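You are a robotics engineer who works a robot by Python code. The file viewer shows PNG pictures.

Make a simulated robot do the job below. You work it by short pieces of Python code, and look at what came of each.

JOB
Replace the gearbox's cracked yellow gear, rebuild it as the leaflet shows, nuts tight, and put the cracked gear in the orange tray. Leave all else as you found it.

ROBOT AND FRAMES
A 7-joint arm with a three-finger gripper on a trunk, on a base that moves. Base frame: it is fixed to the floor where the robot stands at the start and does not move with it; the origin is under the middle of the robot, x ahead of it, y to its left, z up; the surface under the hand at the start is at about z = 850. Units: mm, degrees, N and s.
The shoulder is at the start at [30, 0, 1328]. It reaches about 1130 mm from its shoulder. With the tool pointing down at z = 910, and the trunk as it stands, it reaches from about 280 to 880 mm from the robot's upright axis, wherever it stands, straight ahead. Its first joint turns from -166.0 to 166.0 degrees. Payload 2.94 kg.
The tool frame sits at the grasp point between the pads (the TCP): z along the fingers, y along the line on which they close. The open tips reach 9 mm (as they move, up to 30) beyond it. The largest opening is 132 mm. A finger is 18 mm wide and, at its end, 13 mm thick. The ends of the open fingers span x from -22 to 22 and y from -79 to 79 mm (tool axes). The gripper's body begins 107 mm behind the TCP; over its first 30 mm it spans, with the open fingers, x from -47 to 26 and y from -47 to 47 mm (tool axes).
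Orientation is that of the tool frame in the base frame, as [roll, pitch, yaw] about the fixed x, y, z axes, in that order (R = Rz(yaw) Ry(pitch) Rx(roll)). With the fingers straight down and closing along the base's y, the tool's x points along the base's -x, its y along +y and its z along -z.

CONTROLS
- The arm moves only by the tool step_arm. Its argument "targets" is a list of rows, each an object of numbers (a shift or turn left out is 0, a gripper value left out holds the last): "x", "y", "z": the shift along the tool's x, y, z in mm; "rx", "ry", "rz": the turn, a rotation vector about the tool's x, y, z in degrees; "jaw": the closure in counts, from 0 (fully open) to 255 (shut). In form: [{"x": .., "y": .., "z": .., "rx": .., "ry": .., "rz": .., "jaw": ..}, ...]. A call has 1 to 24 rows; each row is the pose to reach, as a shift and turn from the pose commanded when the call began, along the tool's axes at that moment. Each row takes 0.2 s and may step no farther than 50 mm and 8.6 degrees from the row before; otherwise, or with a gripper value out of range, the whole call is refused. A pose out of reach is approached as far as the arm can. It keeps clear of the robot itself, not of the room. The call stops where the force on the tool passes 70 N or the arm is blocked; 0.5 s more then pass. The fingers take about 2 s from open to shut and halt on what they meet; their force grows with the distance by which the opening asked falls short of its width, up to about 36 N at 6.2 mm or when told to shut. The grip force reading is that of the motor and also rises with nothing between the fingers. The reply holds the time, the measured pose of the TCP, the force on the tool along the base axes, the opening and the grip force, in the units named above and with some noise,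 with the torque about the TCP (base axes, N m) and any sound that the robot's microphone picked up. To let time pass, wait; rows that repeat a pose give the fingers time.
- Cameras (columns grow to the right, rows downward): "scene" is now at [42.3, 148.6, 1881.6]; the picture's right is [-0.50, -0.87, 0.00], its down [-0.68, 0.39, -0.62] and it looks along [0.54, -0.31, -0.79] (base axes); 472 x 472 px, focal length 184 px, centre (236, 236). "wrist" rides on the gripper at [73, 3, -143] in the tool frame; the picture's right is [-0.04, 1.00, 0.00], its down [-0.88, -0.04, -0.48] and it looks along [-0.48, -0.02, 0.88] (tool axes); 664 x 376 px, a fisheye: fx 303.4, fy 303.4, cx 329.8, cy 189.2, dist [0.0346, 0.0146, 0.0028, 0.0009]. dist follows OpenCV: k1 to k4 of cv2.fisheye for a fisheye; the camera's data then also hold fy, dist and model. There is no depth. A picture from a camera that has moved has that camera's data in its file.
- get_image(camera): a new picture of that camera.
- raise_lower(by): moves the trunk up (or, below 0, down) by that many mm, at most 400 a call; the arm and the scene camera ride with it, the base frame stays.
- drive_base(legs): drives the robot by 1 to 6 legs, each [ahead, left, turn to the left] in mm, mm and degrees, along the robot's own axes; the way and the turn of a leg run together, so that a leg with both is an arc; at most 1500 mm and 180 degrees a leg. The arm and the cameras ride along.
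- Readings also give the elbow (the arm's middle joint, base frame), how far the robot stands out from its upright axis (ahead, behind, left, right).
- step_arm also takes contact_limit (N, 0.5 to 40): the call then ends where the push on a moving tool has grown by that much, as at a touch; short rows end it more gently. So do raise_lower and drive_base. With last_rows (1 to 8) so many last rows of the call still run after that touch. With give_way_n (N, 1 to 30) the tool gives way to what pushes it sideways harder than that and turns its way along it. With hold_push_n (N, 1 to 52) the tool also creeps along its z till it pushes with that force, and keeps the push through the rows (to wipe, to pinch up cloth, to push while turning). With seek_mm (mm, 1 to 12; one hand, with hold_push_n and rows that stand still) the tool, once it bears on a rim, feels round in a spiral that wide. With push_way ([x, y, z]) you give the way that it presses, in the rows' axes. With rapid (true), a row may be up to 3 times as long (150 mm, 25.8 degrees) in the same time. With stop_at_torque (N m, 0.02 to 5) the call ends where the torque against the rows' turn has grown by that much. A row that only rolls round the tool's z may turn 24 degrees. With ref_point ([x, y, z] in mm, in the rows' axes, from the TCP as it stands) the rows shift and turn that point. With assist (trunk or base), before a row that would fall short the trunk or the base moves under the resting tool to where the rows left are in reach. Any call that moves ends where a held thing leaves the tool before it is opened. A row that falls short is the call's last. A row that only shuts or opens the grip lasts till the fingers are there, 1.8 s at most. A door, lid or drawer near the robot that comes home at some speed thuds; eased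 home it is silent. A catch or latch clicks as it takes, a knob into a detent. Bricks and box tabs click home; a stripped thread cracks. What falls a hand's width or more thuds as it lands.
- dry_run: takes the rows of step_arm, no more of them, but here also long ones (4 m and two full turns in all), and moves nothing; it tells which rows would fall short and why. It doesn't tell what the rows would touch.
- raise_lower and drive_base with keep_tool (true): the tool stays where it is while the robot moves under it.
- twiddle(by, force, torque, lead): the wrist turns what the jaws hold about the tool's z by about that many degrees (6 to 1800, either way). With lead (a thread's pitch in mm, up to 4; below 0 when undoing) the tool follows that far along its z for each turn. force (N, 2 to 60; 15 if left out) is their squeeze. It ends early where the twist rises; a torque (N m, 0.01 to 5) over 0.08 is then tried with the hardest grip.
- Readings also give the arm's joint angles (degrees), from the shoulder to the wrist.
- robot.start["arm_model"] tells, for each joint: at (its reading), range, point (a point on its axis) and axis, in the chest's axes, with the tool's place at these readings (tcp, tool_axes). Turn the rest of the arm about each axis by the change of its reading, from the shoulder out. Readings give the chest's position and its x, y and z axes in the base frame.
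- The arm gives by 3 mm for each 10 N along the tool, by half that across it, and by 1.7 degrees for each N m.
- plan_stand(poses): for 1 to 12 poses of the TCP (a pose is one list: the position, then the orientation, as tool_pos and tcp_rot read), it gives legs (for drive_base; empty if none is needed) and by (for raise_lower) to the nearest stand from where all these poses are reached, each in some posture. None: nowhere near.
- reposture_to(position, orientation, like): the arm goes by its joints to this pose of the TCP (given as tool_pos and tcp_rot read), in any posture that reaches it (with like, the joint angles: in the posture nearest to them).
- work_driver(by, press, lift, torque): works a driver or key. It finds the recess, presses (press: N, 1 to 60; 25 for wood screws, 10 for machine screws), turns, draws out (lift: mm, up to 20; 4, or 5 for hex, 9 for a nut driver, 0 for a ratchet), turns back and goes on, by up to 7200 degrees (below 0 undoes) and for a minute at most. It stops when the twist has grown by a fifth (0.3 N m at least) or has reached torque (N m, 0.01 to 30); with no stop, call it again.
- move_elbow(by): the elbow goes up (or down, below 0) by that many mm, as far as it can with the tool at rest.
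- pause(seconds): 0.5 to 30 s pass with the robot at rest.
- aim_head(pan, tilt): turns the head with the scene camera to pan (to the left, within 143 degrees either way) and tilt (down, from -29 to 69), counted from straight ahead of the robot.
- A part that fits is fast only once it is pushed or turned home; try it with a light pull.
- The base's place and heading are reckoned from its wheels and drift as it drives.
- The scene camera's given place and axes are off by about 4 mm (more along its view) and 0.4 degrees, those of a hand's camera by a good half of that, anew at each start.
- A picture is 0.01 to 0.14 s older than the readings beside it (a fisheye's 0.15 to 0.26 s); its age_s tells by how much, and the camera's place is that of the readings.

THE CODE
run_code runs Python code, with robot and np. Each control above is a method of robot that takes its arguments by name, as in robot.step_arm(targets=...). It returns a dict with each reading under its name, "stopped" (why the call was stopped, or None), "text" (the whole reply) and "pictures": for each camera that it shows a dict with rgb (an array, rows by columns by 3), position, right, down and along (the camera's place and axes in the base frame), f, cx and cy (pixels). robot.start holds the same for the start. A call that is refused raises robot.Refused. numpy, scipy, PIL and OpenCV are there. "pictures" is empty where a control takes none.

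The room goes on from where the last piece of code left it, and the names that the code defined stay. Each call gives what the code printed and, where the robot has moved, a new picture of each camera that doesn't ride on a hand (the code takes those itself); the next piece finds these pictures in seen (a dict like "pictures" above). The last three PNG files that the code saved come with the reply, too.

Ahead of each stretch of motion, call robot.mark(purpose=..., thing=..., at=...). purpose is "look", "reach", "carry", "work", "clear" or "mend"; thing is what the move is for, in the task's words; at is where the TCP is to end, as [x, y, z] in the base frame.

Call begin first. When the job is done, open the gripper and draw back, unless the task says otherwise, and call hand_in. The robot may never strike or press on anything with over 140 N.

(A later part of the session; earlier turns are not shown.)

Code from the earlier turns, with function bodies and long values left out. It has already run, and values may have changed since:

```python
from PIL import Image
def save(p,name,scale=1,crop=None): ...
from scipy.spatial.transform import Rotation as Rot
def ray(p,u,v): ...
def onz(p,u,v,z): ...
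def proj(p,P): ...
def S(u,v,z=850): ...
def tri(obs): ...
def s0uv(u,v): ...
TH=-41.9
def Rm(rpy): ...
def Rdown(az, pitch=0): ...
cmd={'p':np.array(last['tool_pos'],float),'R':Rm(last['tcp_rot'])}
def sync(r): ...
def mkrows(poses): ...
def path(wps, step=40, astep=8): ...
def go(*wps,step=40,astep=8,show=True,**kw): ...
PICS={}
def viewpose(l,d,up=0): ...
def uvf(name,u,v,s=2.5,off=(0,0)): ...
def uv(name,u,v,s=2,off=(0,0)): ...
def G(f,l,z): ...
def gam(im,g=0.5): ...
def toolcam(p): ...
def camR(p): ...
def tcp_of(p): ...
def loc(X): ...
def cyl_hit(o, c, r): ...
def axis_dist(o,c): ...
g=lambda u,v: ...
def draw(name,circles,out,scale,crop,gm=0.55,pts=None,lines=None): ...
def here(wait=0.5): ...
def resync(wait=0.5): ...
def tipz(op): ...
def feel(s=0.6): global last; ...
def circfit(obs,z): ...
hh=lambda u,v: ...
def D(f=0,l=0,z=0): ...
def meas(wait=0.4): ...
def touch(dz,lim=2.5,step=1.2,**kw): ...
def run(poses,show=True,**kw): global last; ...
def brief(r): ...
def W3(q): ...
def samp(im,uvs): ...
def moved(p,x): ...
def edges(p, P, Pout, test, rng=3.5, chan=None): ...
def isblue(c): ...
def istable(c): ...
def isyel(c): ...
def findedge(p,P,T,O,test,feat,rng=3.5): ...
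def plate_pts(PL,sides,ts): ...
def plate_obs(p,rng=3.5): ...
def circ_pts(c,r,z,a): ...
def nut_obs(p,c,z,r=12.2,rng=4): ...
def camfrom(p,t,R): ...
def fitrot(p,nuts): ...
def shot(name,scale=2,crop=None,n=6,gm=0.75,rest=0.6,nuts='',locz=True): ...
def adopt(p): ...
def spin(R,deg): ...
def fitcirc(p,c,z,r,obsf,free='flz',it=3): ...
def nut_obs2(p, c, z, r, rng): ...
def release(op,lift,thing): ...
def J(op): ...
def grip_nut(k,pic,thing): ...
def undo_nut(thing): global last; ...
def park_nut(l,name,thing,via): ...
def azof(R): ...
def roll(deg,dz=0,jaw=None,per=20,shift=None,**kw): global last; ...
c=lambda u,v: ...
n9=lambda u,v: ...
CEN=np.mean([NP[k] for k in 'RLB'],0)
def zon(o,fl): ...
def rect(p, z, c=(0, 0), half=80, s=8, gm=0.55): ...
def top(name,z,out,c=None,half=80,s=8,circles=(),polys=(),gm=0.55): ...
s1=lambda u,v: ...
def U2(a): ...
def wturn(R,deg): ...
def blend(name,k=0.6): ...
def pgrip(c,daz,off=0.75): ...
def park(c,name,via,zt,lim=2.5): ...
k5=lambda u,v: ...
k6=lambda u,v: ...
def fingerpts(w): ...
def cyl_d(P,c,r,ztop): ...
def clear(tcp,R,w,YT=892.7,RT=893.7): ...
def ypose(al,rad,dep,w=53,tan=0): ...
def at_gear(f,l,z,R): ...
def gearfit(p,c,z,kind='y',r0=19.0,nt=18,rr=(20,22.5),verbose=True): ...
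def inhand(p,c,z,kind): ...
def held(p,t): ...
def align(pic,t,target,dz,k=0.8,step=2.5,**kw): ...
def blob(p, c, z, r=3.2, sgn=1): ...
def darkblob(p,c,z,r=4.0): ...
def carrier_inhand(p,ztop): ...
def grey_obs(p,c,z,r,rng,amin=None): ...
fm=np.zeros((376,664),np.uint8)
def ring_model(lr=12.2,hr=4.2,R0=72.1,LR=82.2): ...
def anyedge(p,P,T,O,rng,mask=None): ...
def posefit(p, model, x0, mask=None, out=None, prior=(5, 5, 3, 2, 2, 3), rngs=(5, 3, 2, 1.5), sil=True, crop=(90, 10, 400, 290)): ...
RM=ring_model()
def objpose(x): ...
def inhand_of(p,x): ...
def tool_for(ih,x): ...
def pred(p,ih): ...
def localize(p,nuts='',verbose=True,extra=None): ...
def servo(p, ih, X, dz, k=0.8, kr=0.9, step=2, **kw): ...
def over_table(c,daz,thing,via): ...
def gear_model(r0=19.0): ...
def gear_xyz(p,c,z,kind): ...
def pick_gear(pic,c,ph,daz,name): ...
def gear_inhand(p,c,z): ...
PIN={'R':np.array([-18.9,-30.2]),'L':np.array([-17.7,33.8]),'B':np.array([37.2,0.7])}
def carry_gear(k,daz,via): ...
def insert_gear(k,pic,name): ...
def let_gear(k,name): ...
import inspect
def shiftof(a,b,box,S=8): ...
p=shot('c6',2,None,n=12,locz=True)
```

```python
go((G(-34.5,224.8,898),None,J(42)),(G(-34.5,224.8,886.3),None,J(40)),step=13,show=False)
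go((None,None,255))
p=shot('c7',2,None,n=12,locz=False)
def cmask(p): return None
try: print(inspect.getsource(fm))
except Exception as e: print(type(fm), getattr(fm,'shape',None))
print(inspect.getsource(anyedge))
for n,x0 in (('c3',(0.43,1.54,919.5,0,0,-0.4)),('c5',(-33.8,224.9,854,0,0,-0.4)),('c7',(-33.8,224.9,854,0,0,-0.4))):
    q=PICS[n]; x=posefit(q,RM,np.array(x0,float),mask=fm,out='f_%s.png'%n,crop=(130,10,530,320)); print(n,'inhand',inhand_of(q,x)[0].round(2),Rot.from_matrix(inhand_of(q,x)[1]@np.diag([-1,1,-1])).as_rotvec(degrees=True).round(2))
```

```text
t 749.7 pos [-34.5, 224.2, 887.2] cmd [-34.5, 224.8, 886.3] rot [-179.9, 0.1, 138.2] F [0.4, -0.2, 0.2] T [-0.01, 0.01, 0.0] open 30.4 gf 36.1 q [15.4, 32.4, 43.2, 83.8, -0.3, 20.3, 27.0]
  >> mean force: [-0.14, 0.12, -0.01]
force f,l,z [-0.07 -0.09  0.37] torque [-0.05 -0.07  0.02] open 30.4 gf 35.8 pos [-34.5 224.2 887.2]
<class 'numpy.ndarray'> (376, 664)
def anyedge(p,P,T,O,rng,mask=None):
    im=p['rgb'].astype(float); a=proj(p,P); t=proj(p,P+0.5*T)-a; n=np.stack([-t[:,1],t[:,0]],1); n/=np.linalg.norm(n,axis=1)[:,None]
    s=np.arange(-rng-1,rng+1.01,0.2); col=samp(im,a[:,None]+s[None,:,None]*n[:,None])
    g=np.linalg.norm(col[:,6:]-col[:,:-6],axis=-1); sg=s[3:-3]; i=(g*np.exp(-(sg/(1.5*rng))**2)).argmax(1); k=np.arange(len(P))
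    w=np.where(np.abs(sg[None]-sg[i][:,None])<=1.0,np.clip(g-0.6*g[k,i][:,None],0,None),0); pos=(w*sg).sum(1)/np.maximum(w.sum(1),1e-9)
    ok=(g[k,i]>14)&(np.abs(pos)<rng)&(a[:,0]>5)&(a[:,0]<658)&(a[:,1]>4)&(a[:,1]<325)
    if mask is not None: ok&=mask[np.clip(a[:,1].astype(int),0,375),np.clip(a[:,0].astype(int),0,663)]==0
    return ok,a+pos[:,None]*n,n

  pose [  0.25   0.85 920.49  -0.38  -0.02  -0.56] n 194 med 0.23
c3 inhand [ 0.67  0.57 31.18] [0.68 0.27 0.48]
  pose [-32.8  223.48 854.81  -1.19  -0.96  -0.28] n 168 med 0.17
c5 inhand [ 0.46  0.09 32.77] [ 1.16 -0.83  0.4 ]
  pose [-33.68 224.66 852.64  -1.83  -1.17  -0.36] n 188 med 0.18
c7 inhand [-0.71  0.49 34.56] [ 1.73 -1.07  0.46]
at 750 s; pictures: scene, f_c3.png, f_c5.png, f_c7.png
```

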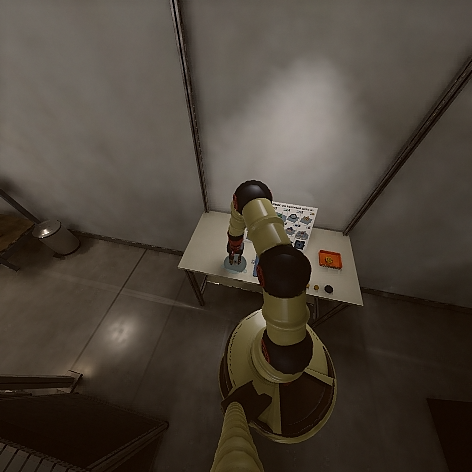

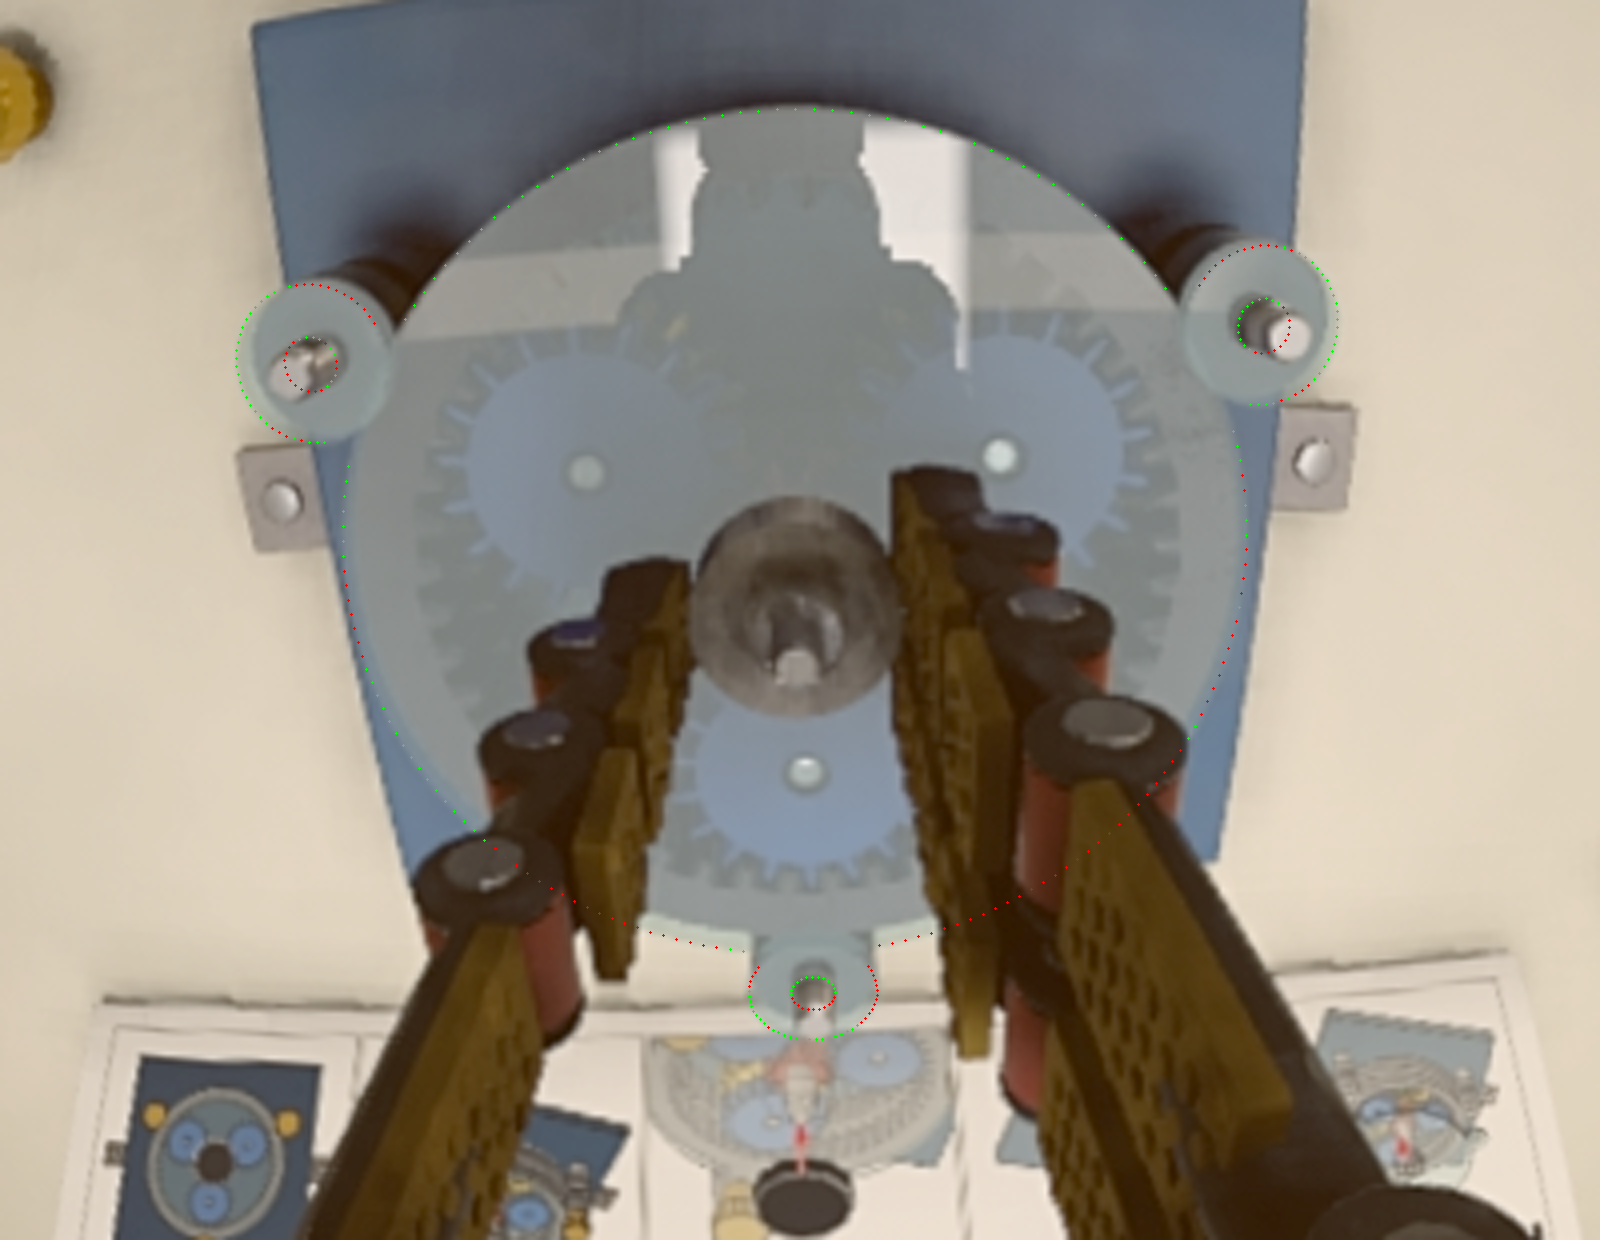

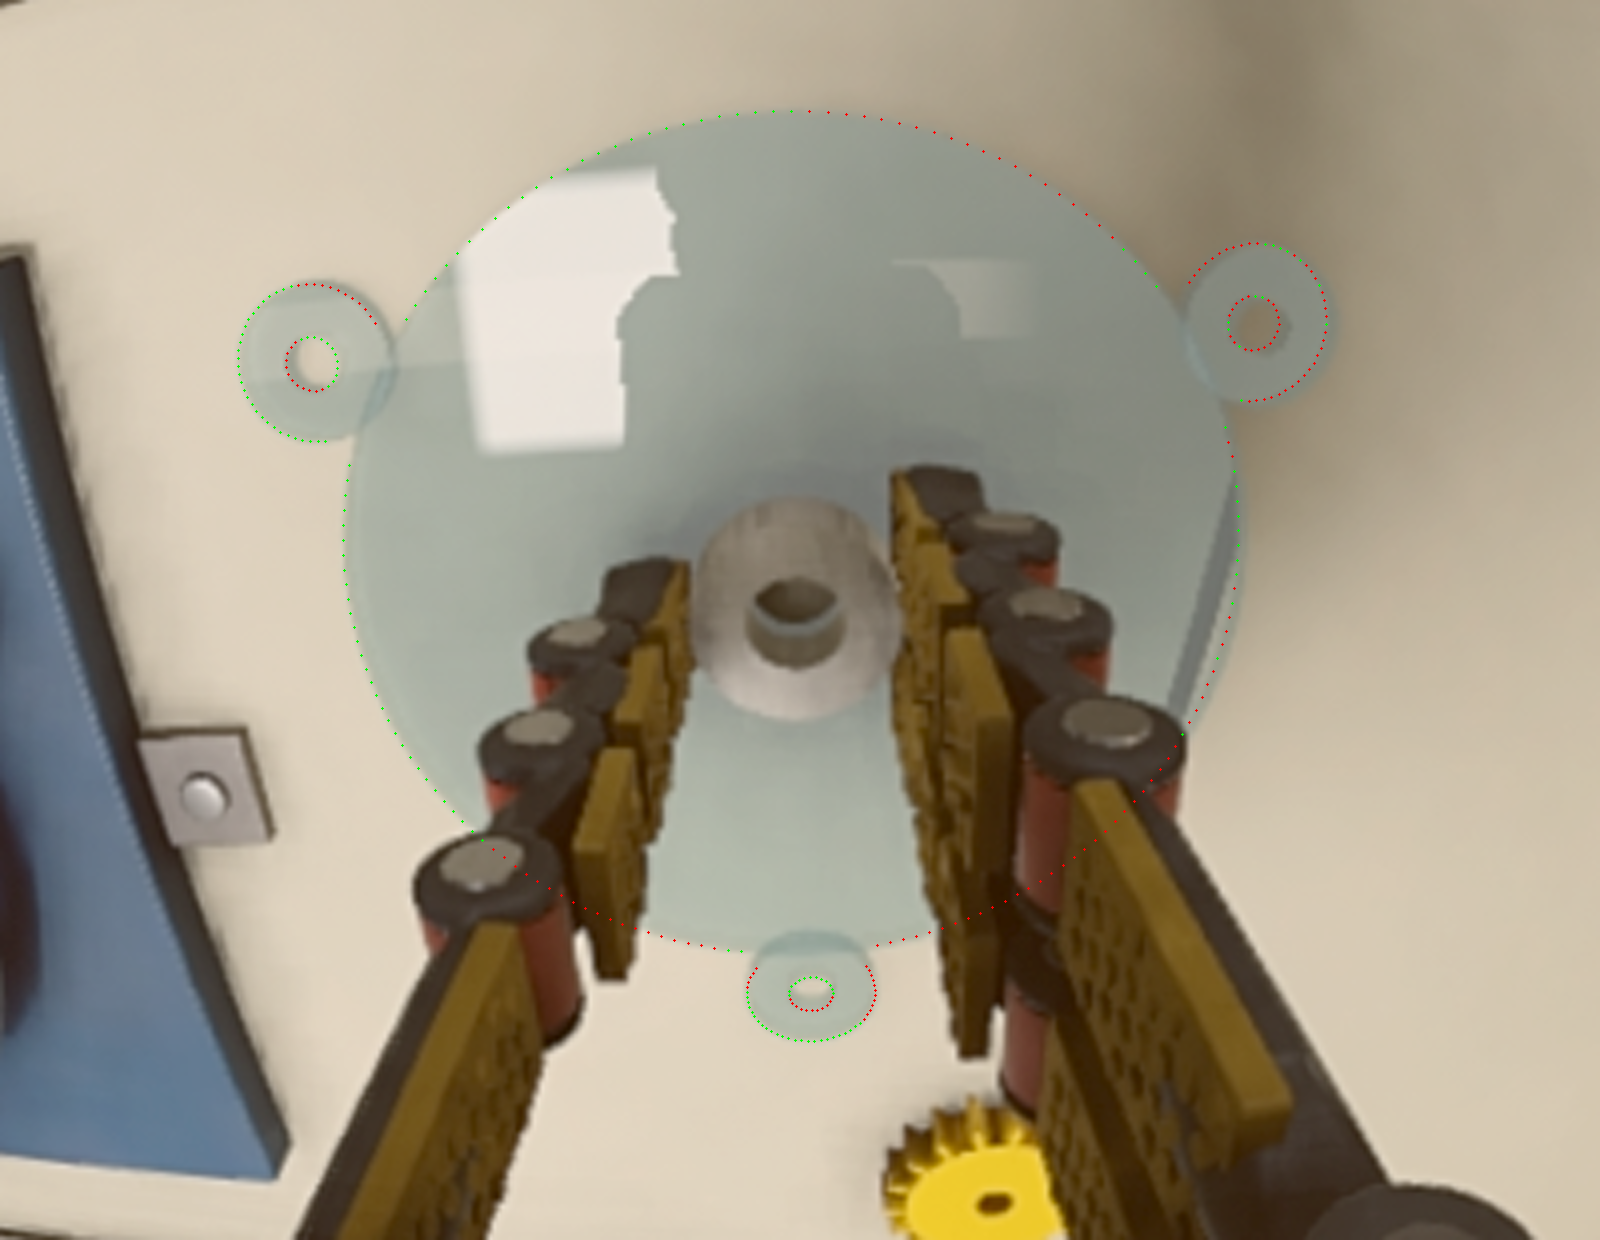

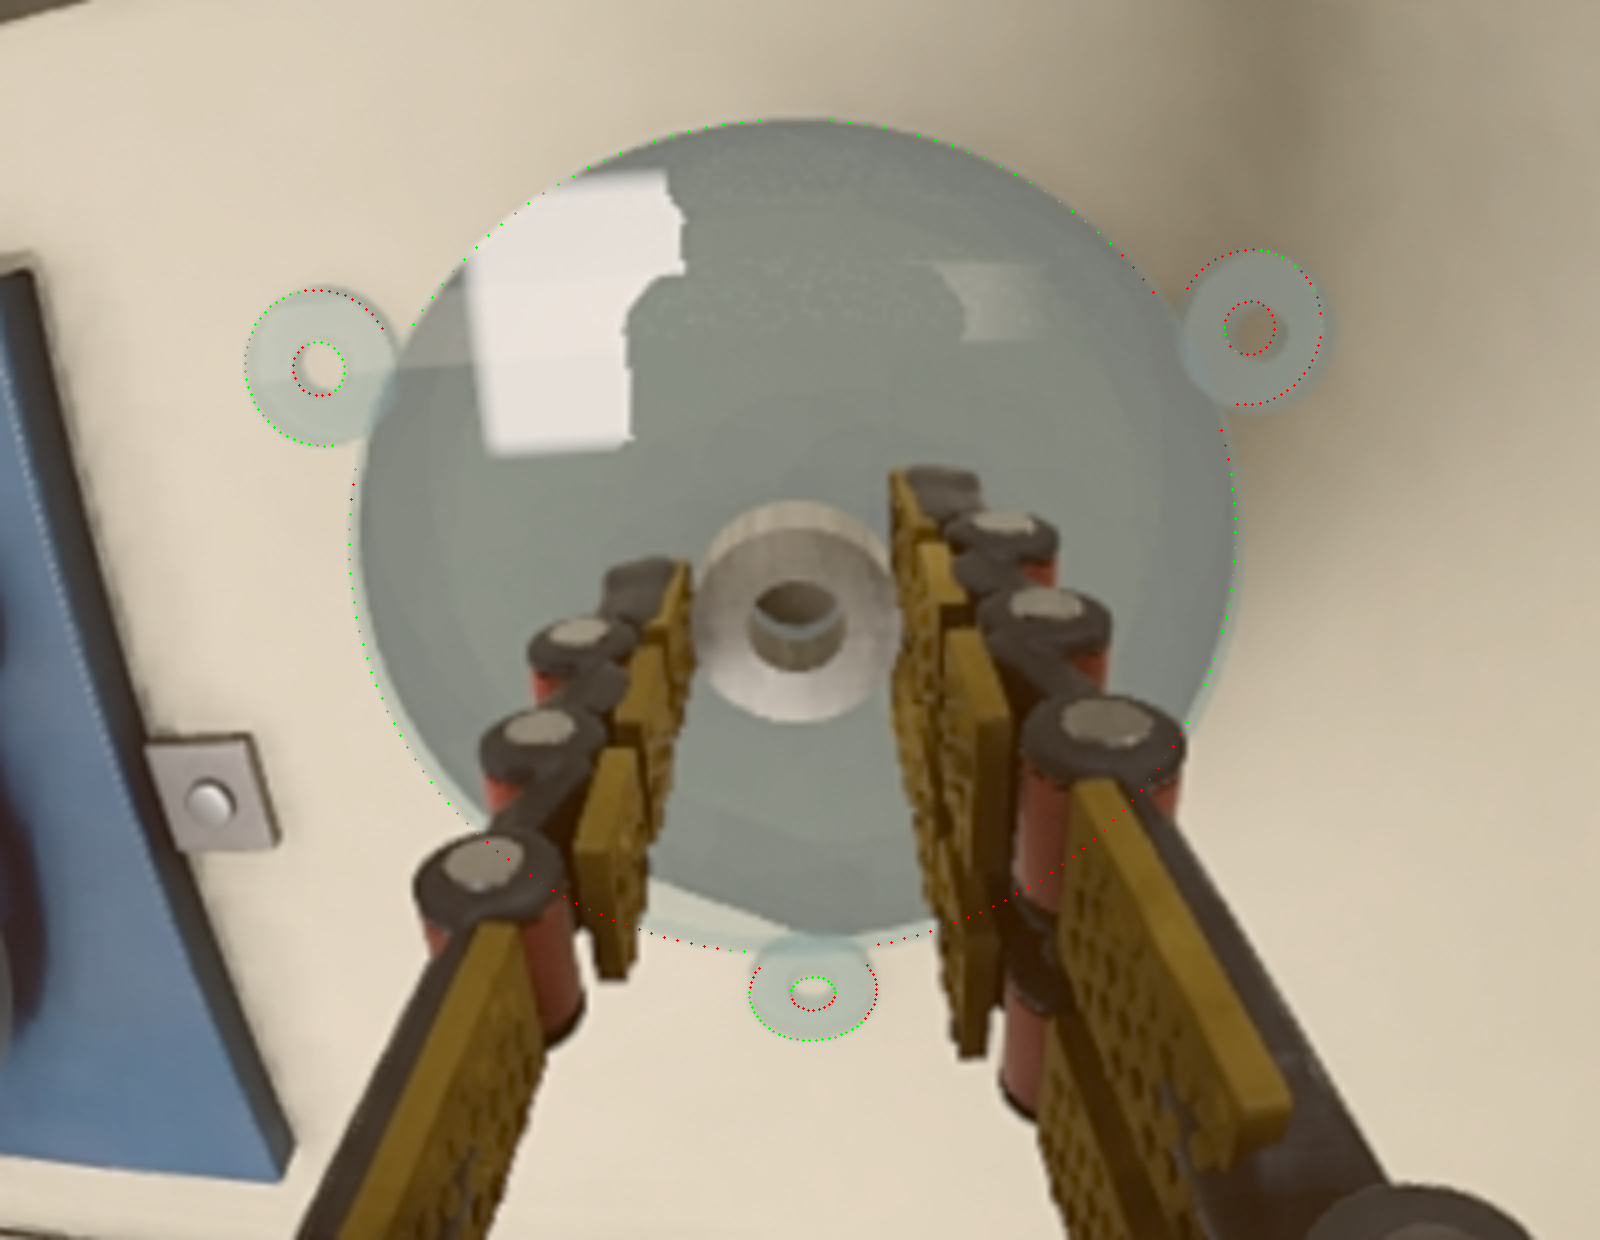

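```python
robot.mark(purpose='carry',thing='clear cover',at=G(0.3,0.8,953).round().tolist())
go((G(-34.5,225,915),None,None,15),(G(-30,215,975),None),(G(-20,150,1003),None),(G(-1,12,1003),None),(G(0,0.8,998),None),(G(0,0.8,987),None,None,11),step=38)
p=shot('c8',0,None,n=16)
x=posefit(p,RM,np.r_[loc(p['tcp'])+[0.3,0.6,-33.5],0,0,-0.4],mask=fm,out='f.png',crop=(130,10,530,320)); ih=inhand_of(p,x); print(ih[0].round(2),Rot.from_matrix(ih[1]@np.diag([-1,1,-1])).as_rotvec(degrees=True).round(2))
```

```text
t 753.7 pos [-1.1, 1.1, 988.0] cmd [0.0, 0.8, 987.0] rot [-179.9, 0.0, 138.2] F [0.2, -0.1, -1.3] T [0.0, 0.01, -0.03] open 30.4 gf 35.6 q [40.0, 19.2, 41.4, 93.3, -0.1, 25.8, 2.3]
force f,l,z [ 0.16  0.13 -1.05] torque [-0.04  0.02  0.01] open 30.4 gf 36.0 pos [ -1.3   1.1 988.1]
  loc: corr [-0.23 -0.12 -0.4   0.    0.03  0.03] n [ 3 45 19 24] med 0.1 TCP [ -1.57   1.01 987.67] cmd [  0.    0.8 987. ]
  pose [ -0.8    1.56 955.25  -0.11  -0.01  -0.44] n 211 med 0.13
[-0.73  0.62 32.42] [-0.    0.06  0.57]
at 754 s; pictures: scene, f.png
```

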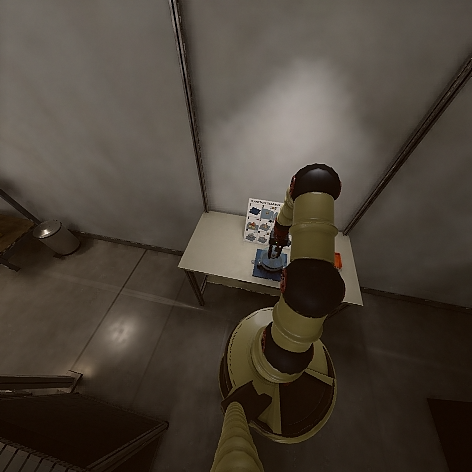

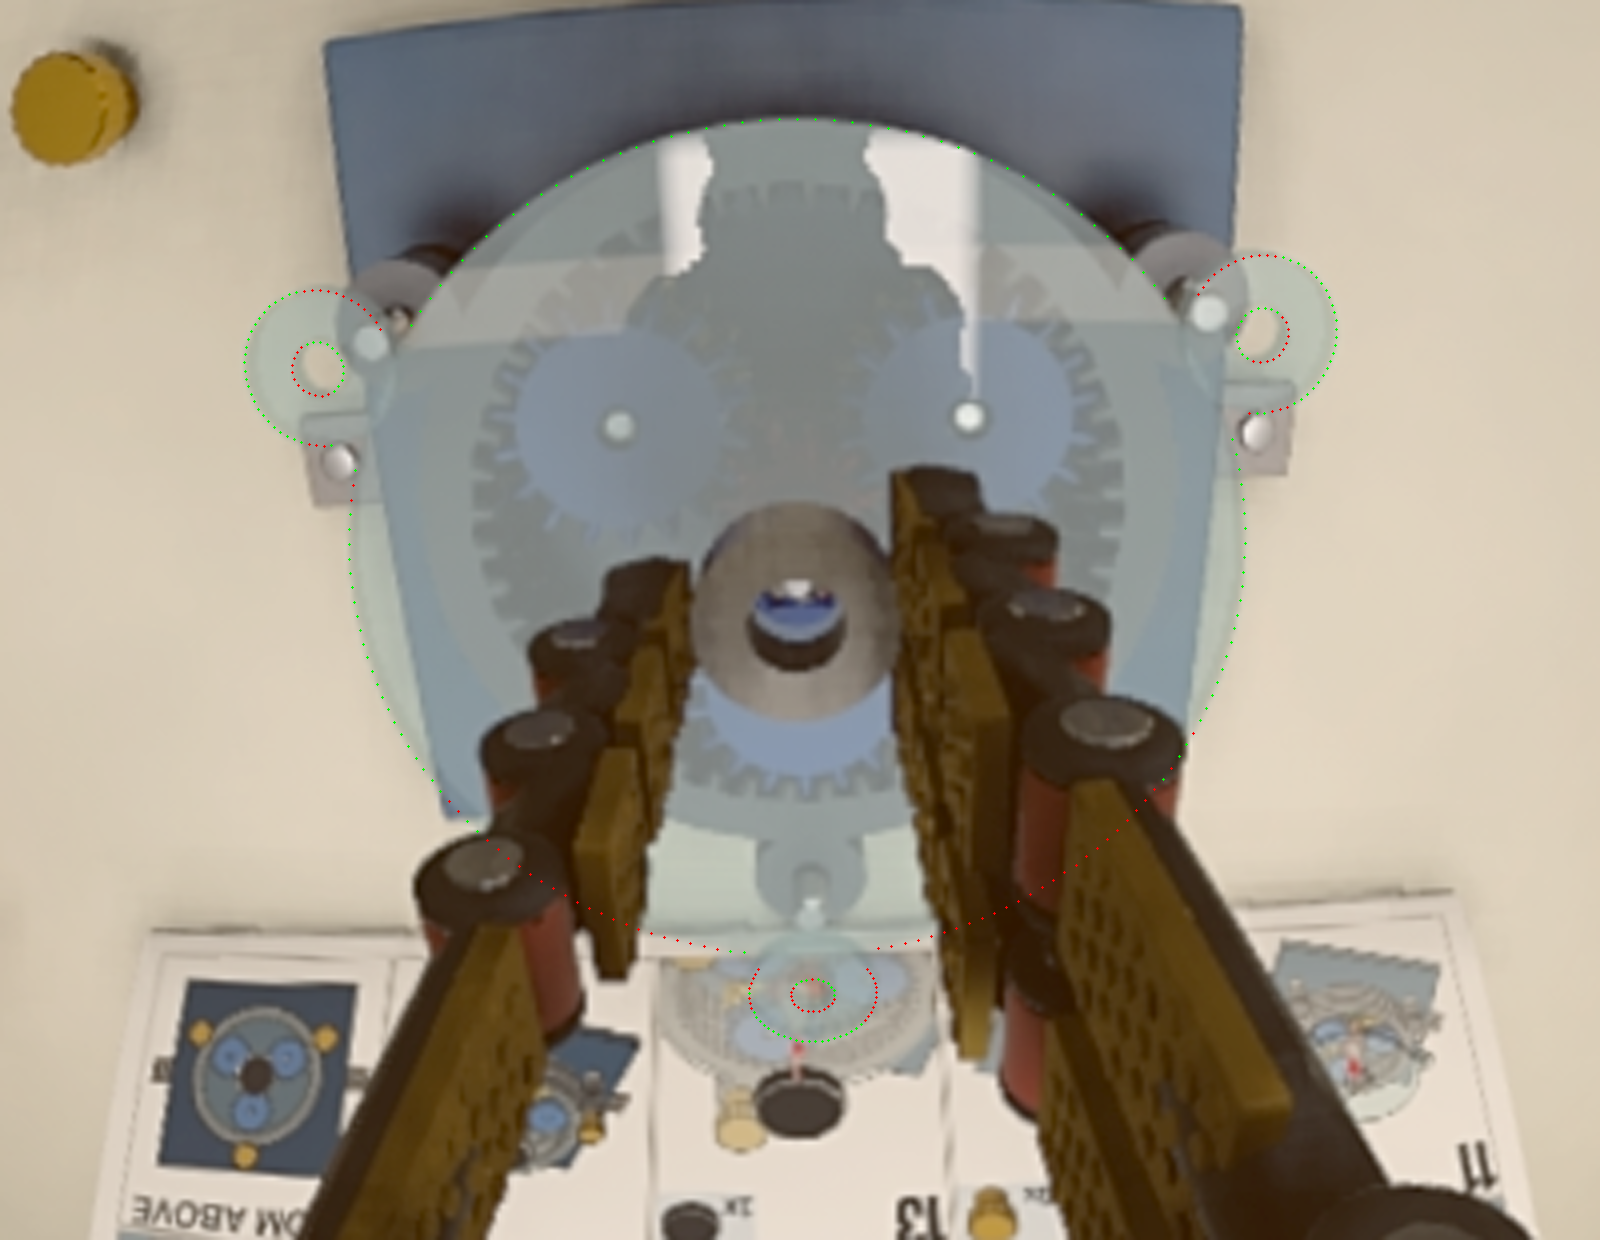

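```python
ihc=ih; XC=np.array([0.43,1.54,919.5,0,0,-0.45])
servo(p,ihc,XC,-13,step=3,contact_limit=3)
p=shot('c9',0,None,n=12); print('pred',pred(p,ihc).round(2))
x=posefit(p,RM,pred(p,ihc),mask=fm,out='f.png',crop=(130,10,530,320))
```

```text
servo [ 1.24 -0.08] [ 0.11  0.01 -0.01]
t 756.1 pos [1.2, 0.5, 976.9] cmd [1.0, 0.7, 976.9] rot [-179.9, 0.1, 138.2] F [0.1, -0.0, -0.6] T [-0.02, 0.01, -0.01] open 30.4 gf 35.6 q [40.2, 20.6, 41.8, 92.4, -0.1, 24.9, 2.1]
  >> stopped in row 5: the force on the tool changed by as much as was asked; the commanded pose now lies on the row's line, as far along as the tool got
force f,l,z [-0.29  0.05 -0.27] torque [ 0.01  0.02 -0.01] open 30.4 gf 35.6 pos [  1.3   0.6 976.9]
  loc: corr [-0.67 -0.77 -0.94  0.02  0.06  0.03] n [ 0 21 40 29] med 0.11 TCP [  0.5   -0.15 975.89] cmd [  0.99   0.73 976.9 ]
pred [  1.26   0.39 943.47  -0.12   0.02  -0.44]
  pose [  1.19   0.29 943.51   0.03  -0.14  -0.36] n 189 med 0.15
at 757 s; pictures: scene, f.png
```

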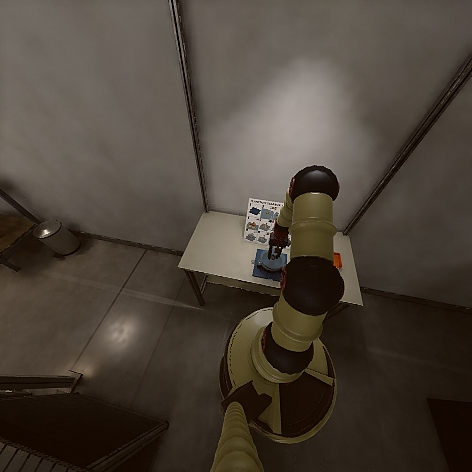

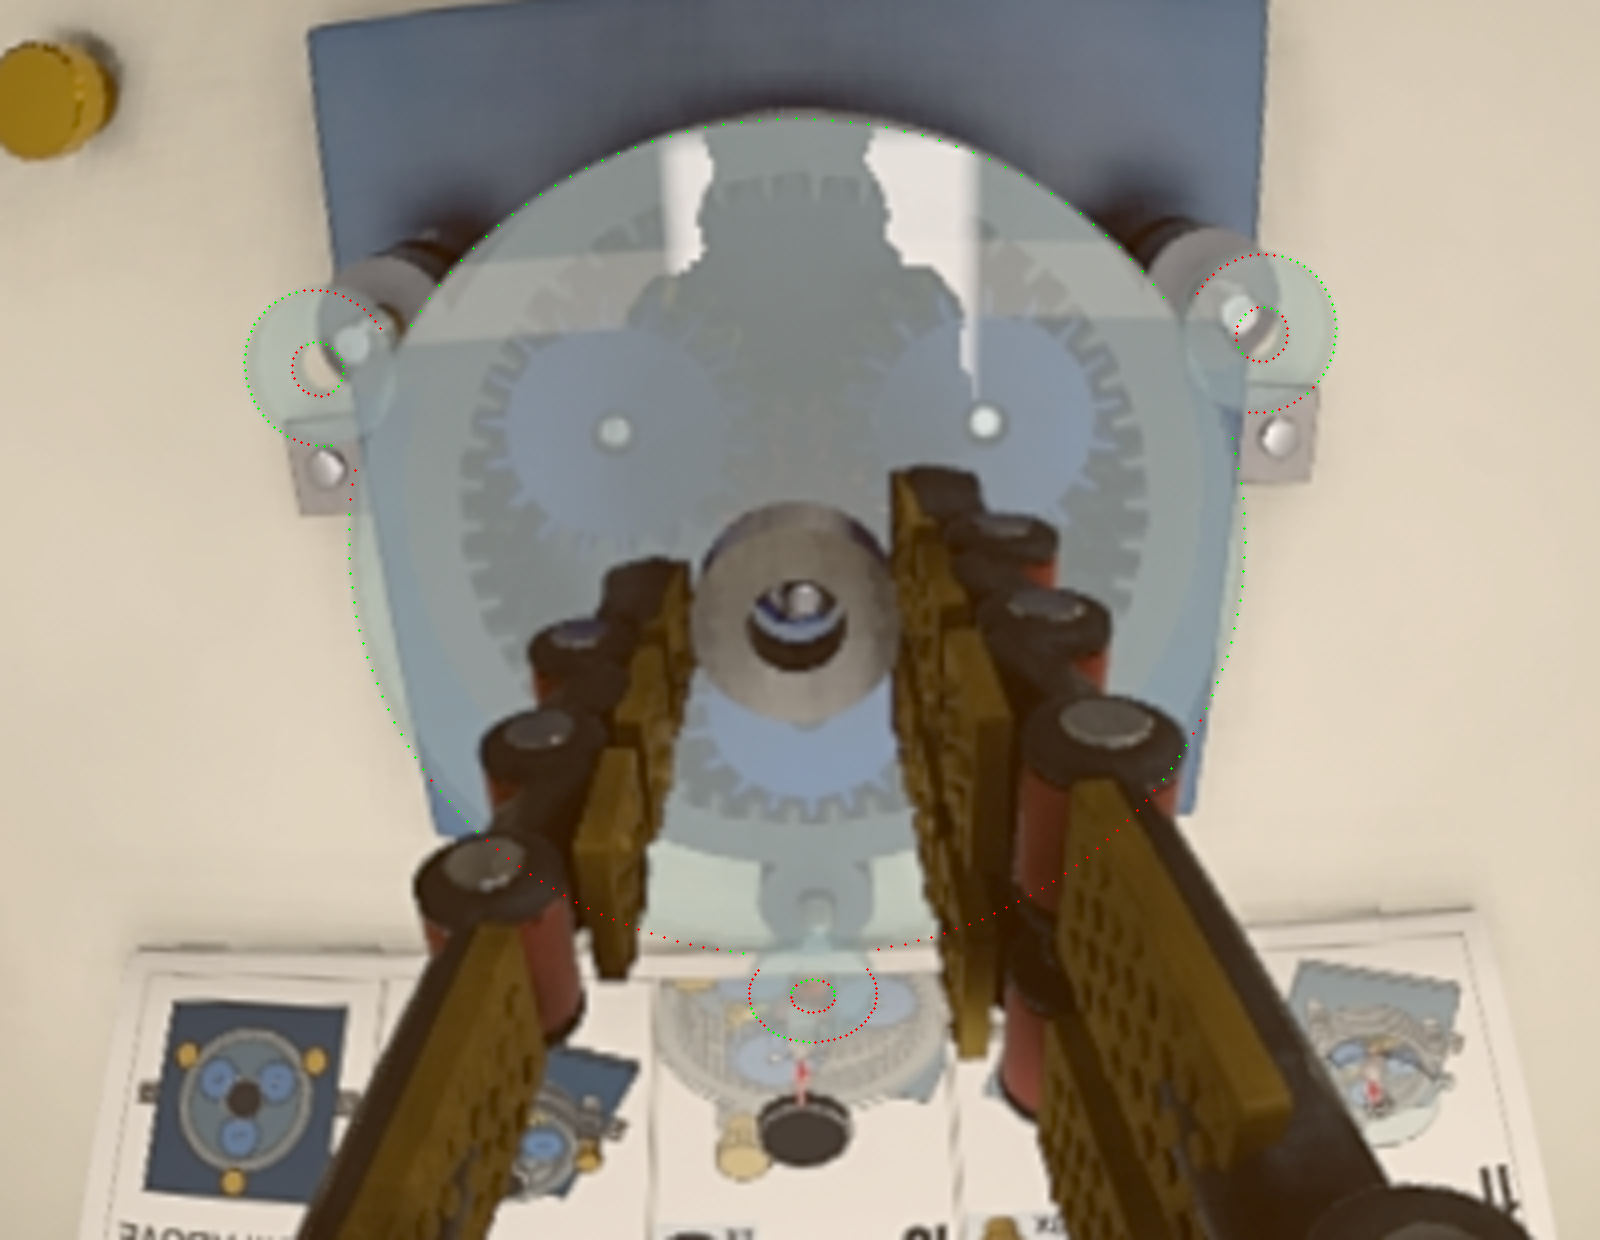

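```python
go((D(-0.7,1.15,0.2),None),(D(-0.7,1.15,-8.5),None),step=1.4,contact_limit=3)
p=shot('c10',0,None,n=12); print('pred',pred(p,ihc).round(2))
x=posefit(p,RM,pred(p,ihc),mask=fm,out='f.png',crop=(130,10,530,320))
```

```text
t 758.7 pos [-0.3, 0.2, 968.1] cmd [0.3, 1.9, 968.4] rot [-179.9, 0.1, 138.2] F [0.7, -0.6, -1.2] T [0.01, 0.01, -0.01] open 30.4 gf 36.3 q [40.1, 21.3, 42.2, 92.1, -0.1, 24.0, 2.1]
force f,l,z [ 0.41 -0.21 -1.08] torque [ 0.04  0.01 -0.02] open 30.4 gf 36.1 pos [ -0.3   0.2 968.2]
  loc: corr [-0.75  0.09 -0.82  0.03  0.04  0.03] n [ 0 26 43 41] med 0.09 TCP [ -1.13   0.28 967.32] cmd [  0.29   1.88 968.4 ]
pred [ -0.37   0.84 934.9   -0.1    0.01  -0.44]
  pose [ -0.42   0.73 935.42   0.21  -1.02  -0.35] n 191 med 0.19
at 759 s; pictures: scene, f.png
```

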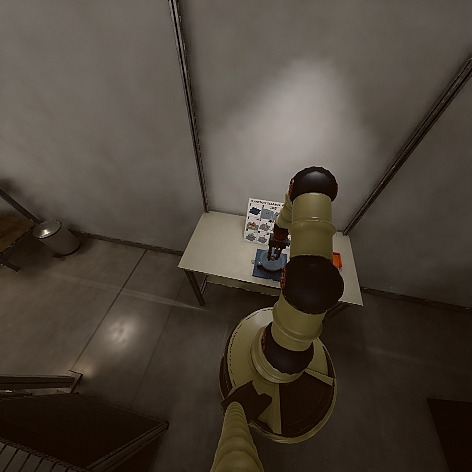

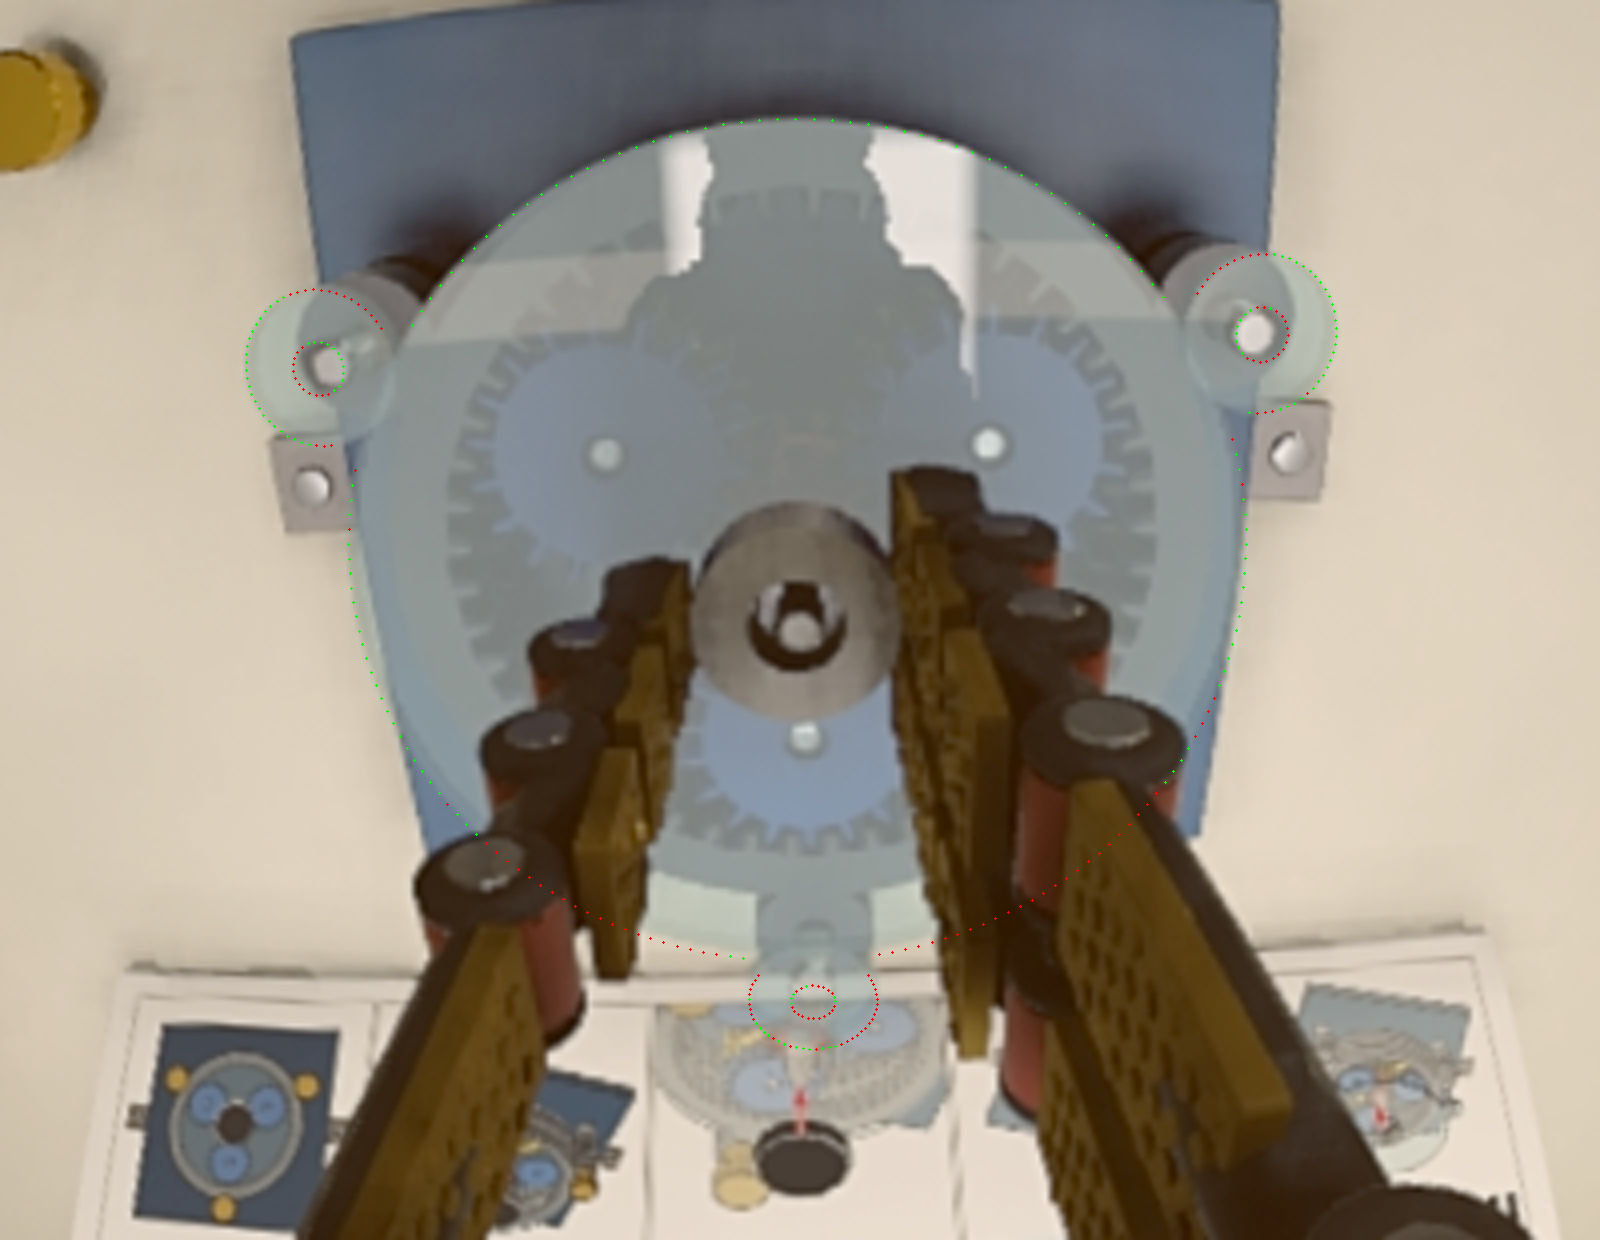

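```python
go((D(0.6,0.6,-0.2),None),(D(0.6,0.6,-17.5),None),step=1.4,contact_limit=3.5)
p=shot('c11',0,None,n=12); print('pred',pred(p,ihc).round(2))
x=posefit(p,RM,pred(p,ihc),mask=fm,out='f.png',crop=(130,10,530,320))
```

```text
t 761.8 pos [0.6, 1.3, 958.5] cmd [0.9, 2.5, 958.5] rot [-179.9, 0.0, 138.1] F [-0.8, -0.5, -1.1] T [0.0, 0.01, -0.07] open 30.4 gf 36.2 q [40.0, 22.4, 42.5, 91.4, -0.1, 23.5, 2.3]
  >> stopped in row 10: the force on the tool changed by as much as was asked; the commanded pose now lies on the row's line, as far along as the tool got
force f,l,z [-0.61 -1.18 -1.03] torque [-0.06 -0.   -0.05] open 30.4 gf 35.8 pos [  0.6   1.5 958.4]
  loc: corr [-0.67 -0.1  -0.11 -0.    0.01  0.05] n [ 0 17 43 43] med 0.09 TCP [ -0.1    1.4  958.28] cmd [  0.89   2.48 958.5 ]
pred [  0.63   1.9  925.86  -0.2    0.07  -0.52]
  pose [  0.56   1.73 927.04   0.38  -1.45  -0.33] n 181 med 0.26
at 762 s; pictures: scene, f.png
```

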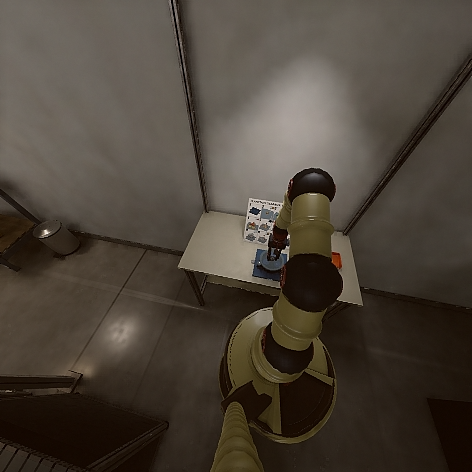

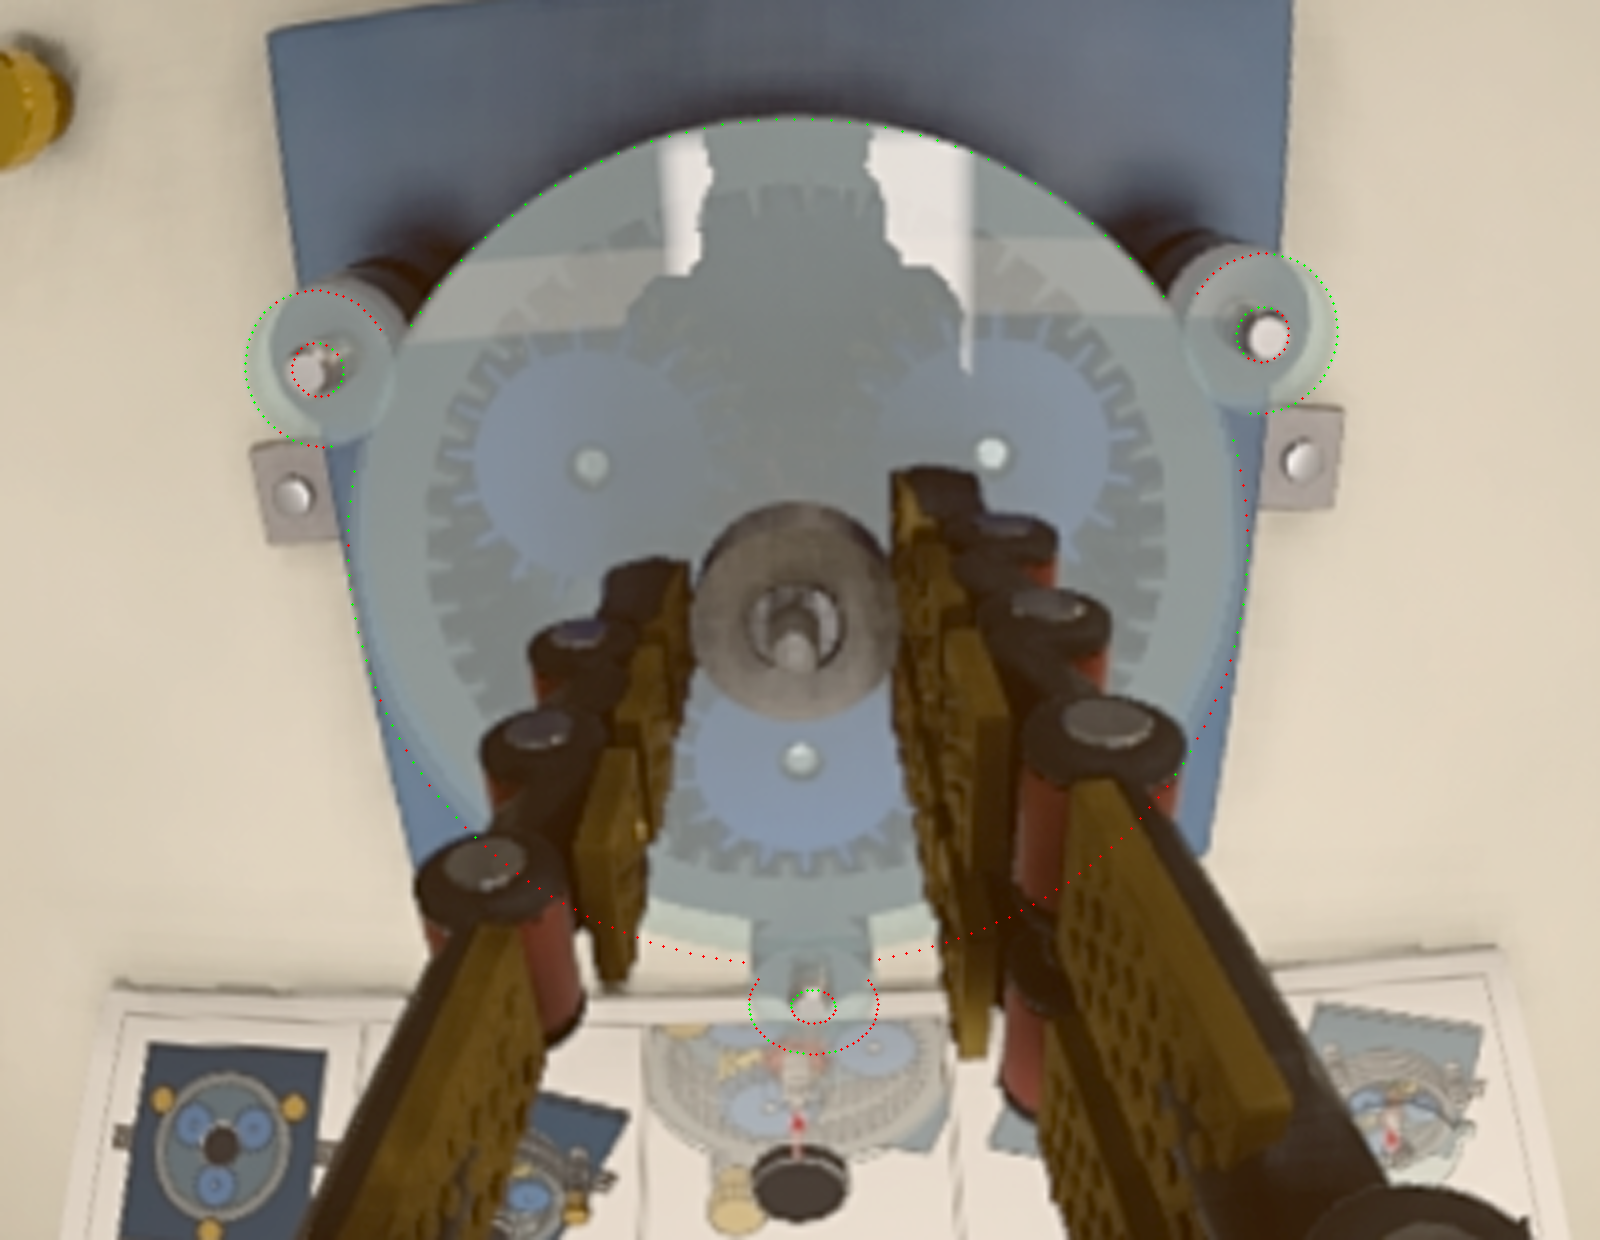

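```python
R1=wturn(cmd['R'],-0.1)
go((D(-0.3,-0.55,-0.2),R1),(D(-0.3,-0.55,-9),None),step=1.2,contact_limit=5)
p=shot('c12',0,None,n=12); print('pred',pred(p,ihc).round(2))
x=posefit(p,RM,pred(p,ihc),mask=fm,out='f.png',crop=(130,10,530,320))
```

```text
t 764.3 pos [0.0, 0.4, 956.1] cmd [0.6, 1.9, 956.1] rot [-179.7, -0.1, 138.1] F [-1.7, 1.9, 0.6] T [-0.08, 0.09, -0.01] open 30.4 gf 35.4 q [40.1, 22.7, 42.6, 91.2, -0.4, 23.2, 2.5]
  >> stopped in row 7: the force on the tool changed by as much as was asked; the commanded pose now lies on the row's line, as far along as the tool got
force f,l,z [-1.38  1.82  0.15] torque [-0.02  0.11  0.03] open 30.4 gf 35.6 pos [  0.    0.4 956. ]
  loc: corr [-0.32 -0.09 -0.64  0.    0.02  0.01] n [ 0 17 44 42] med 0.11 TCP [ -0.34   0.33 955.34] cmd [  0.59   1.93 956.1 ]
pred [  0.39   0.83 922.92  -0.21   0.08  -0.46]
  pose [  0.24   0.84 922.87  -0.71   1.3   -0.63] n 202 med 0.24
at 765 s; pictures: scene, f.png
```

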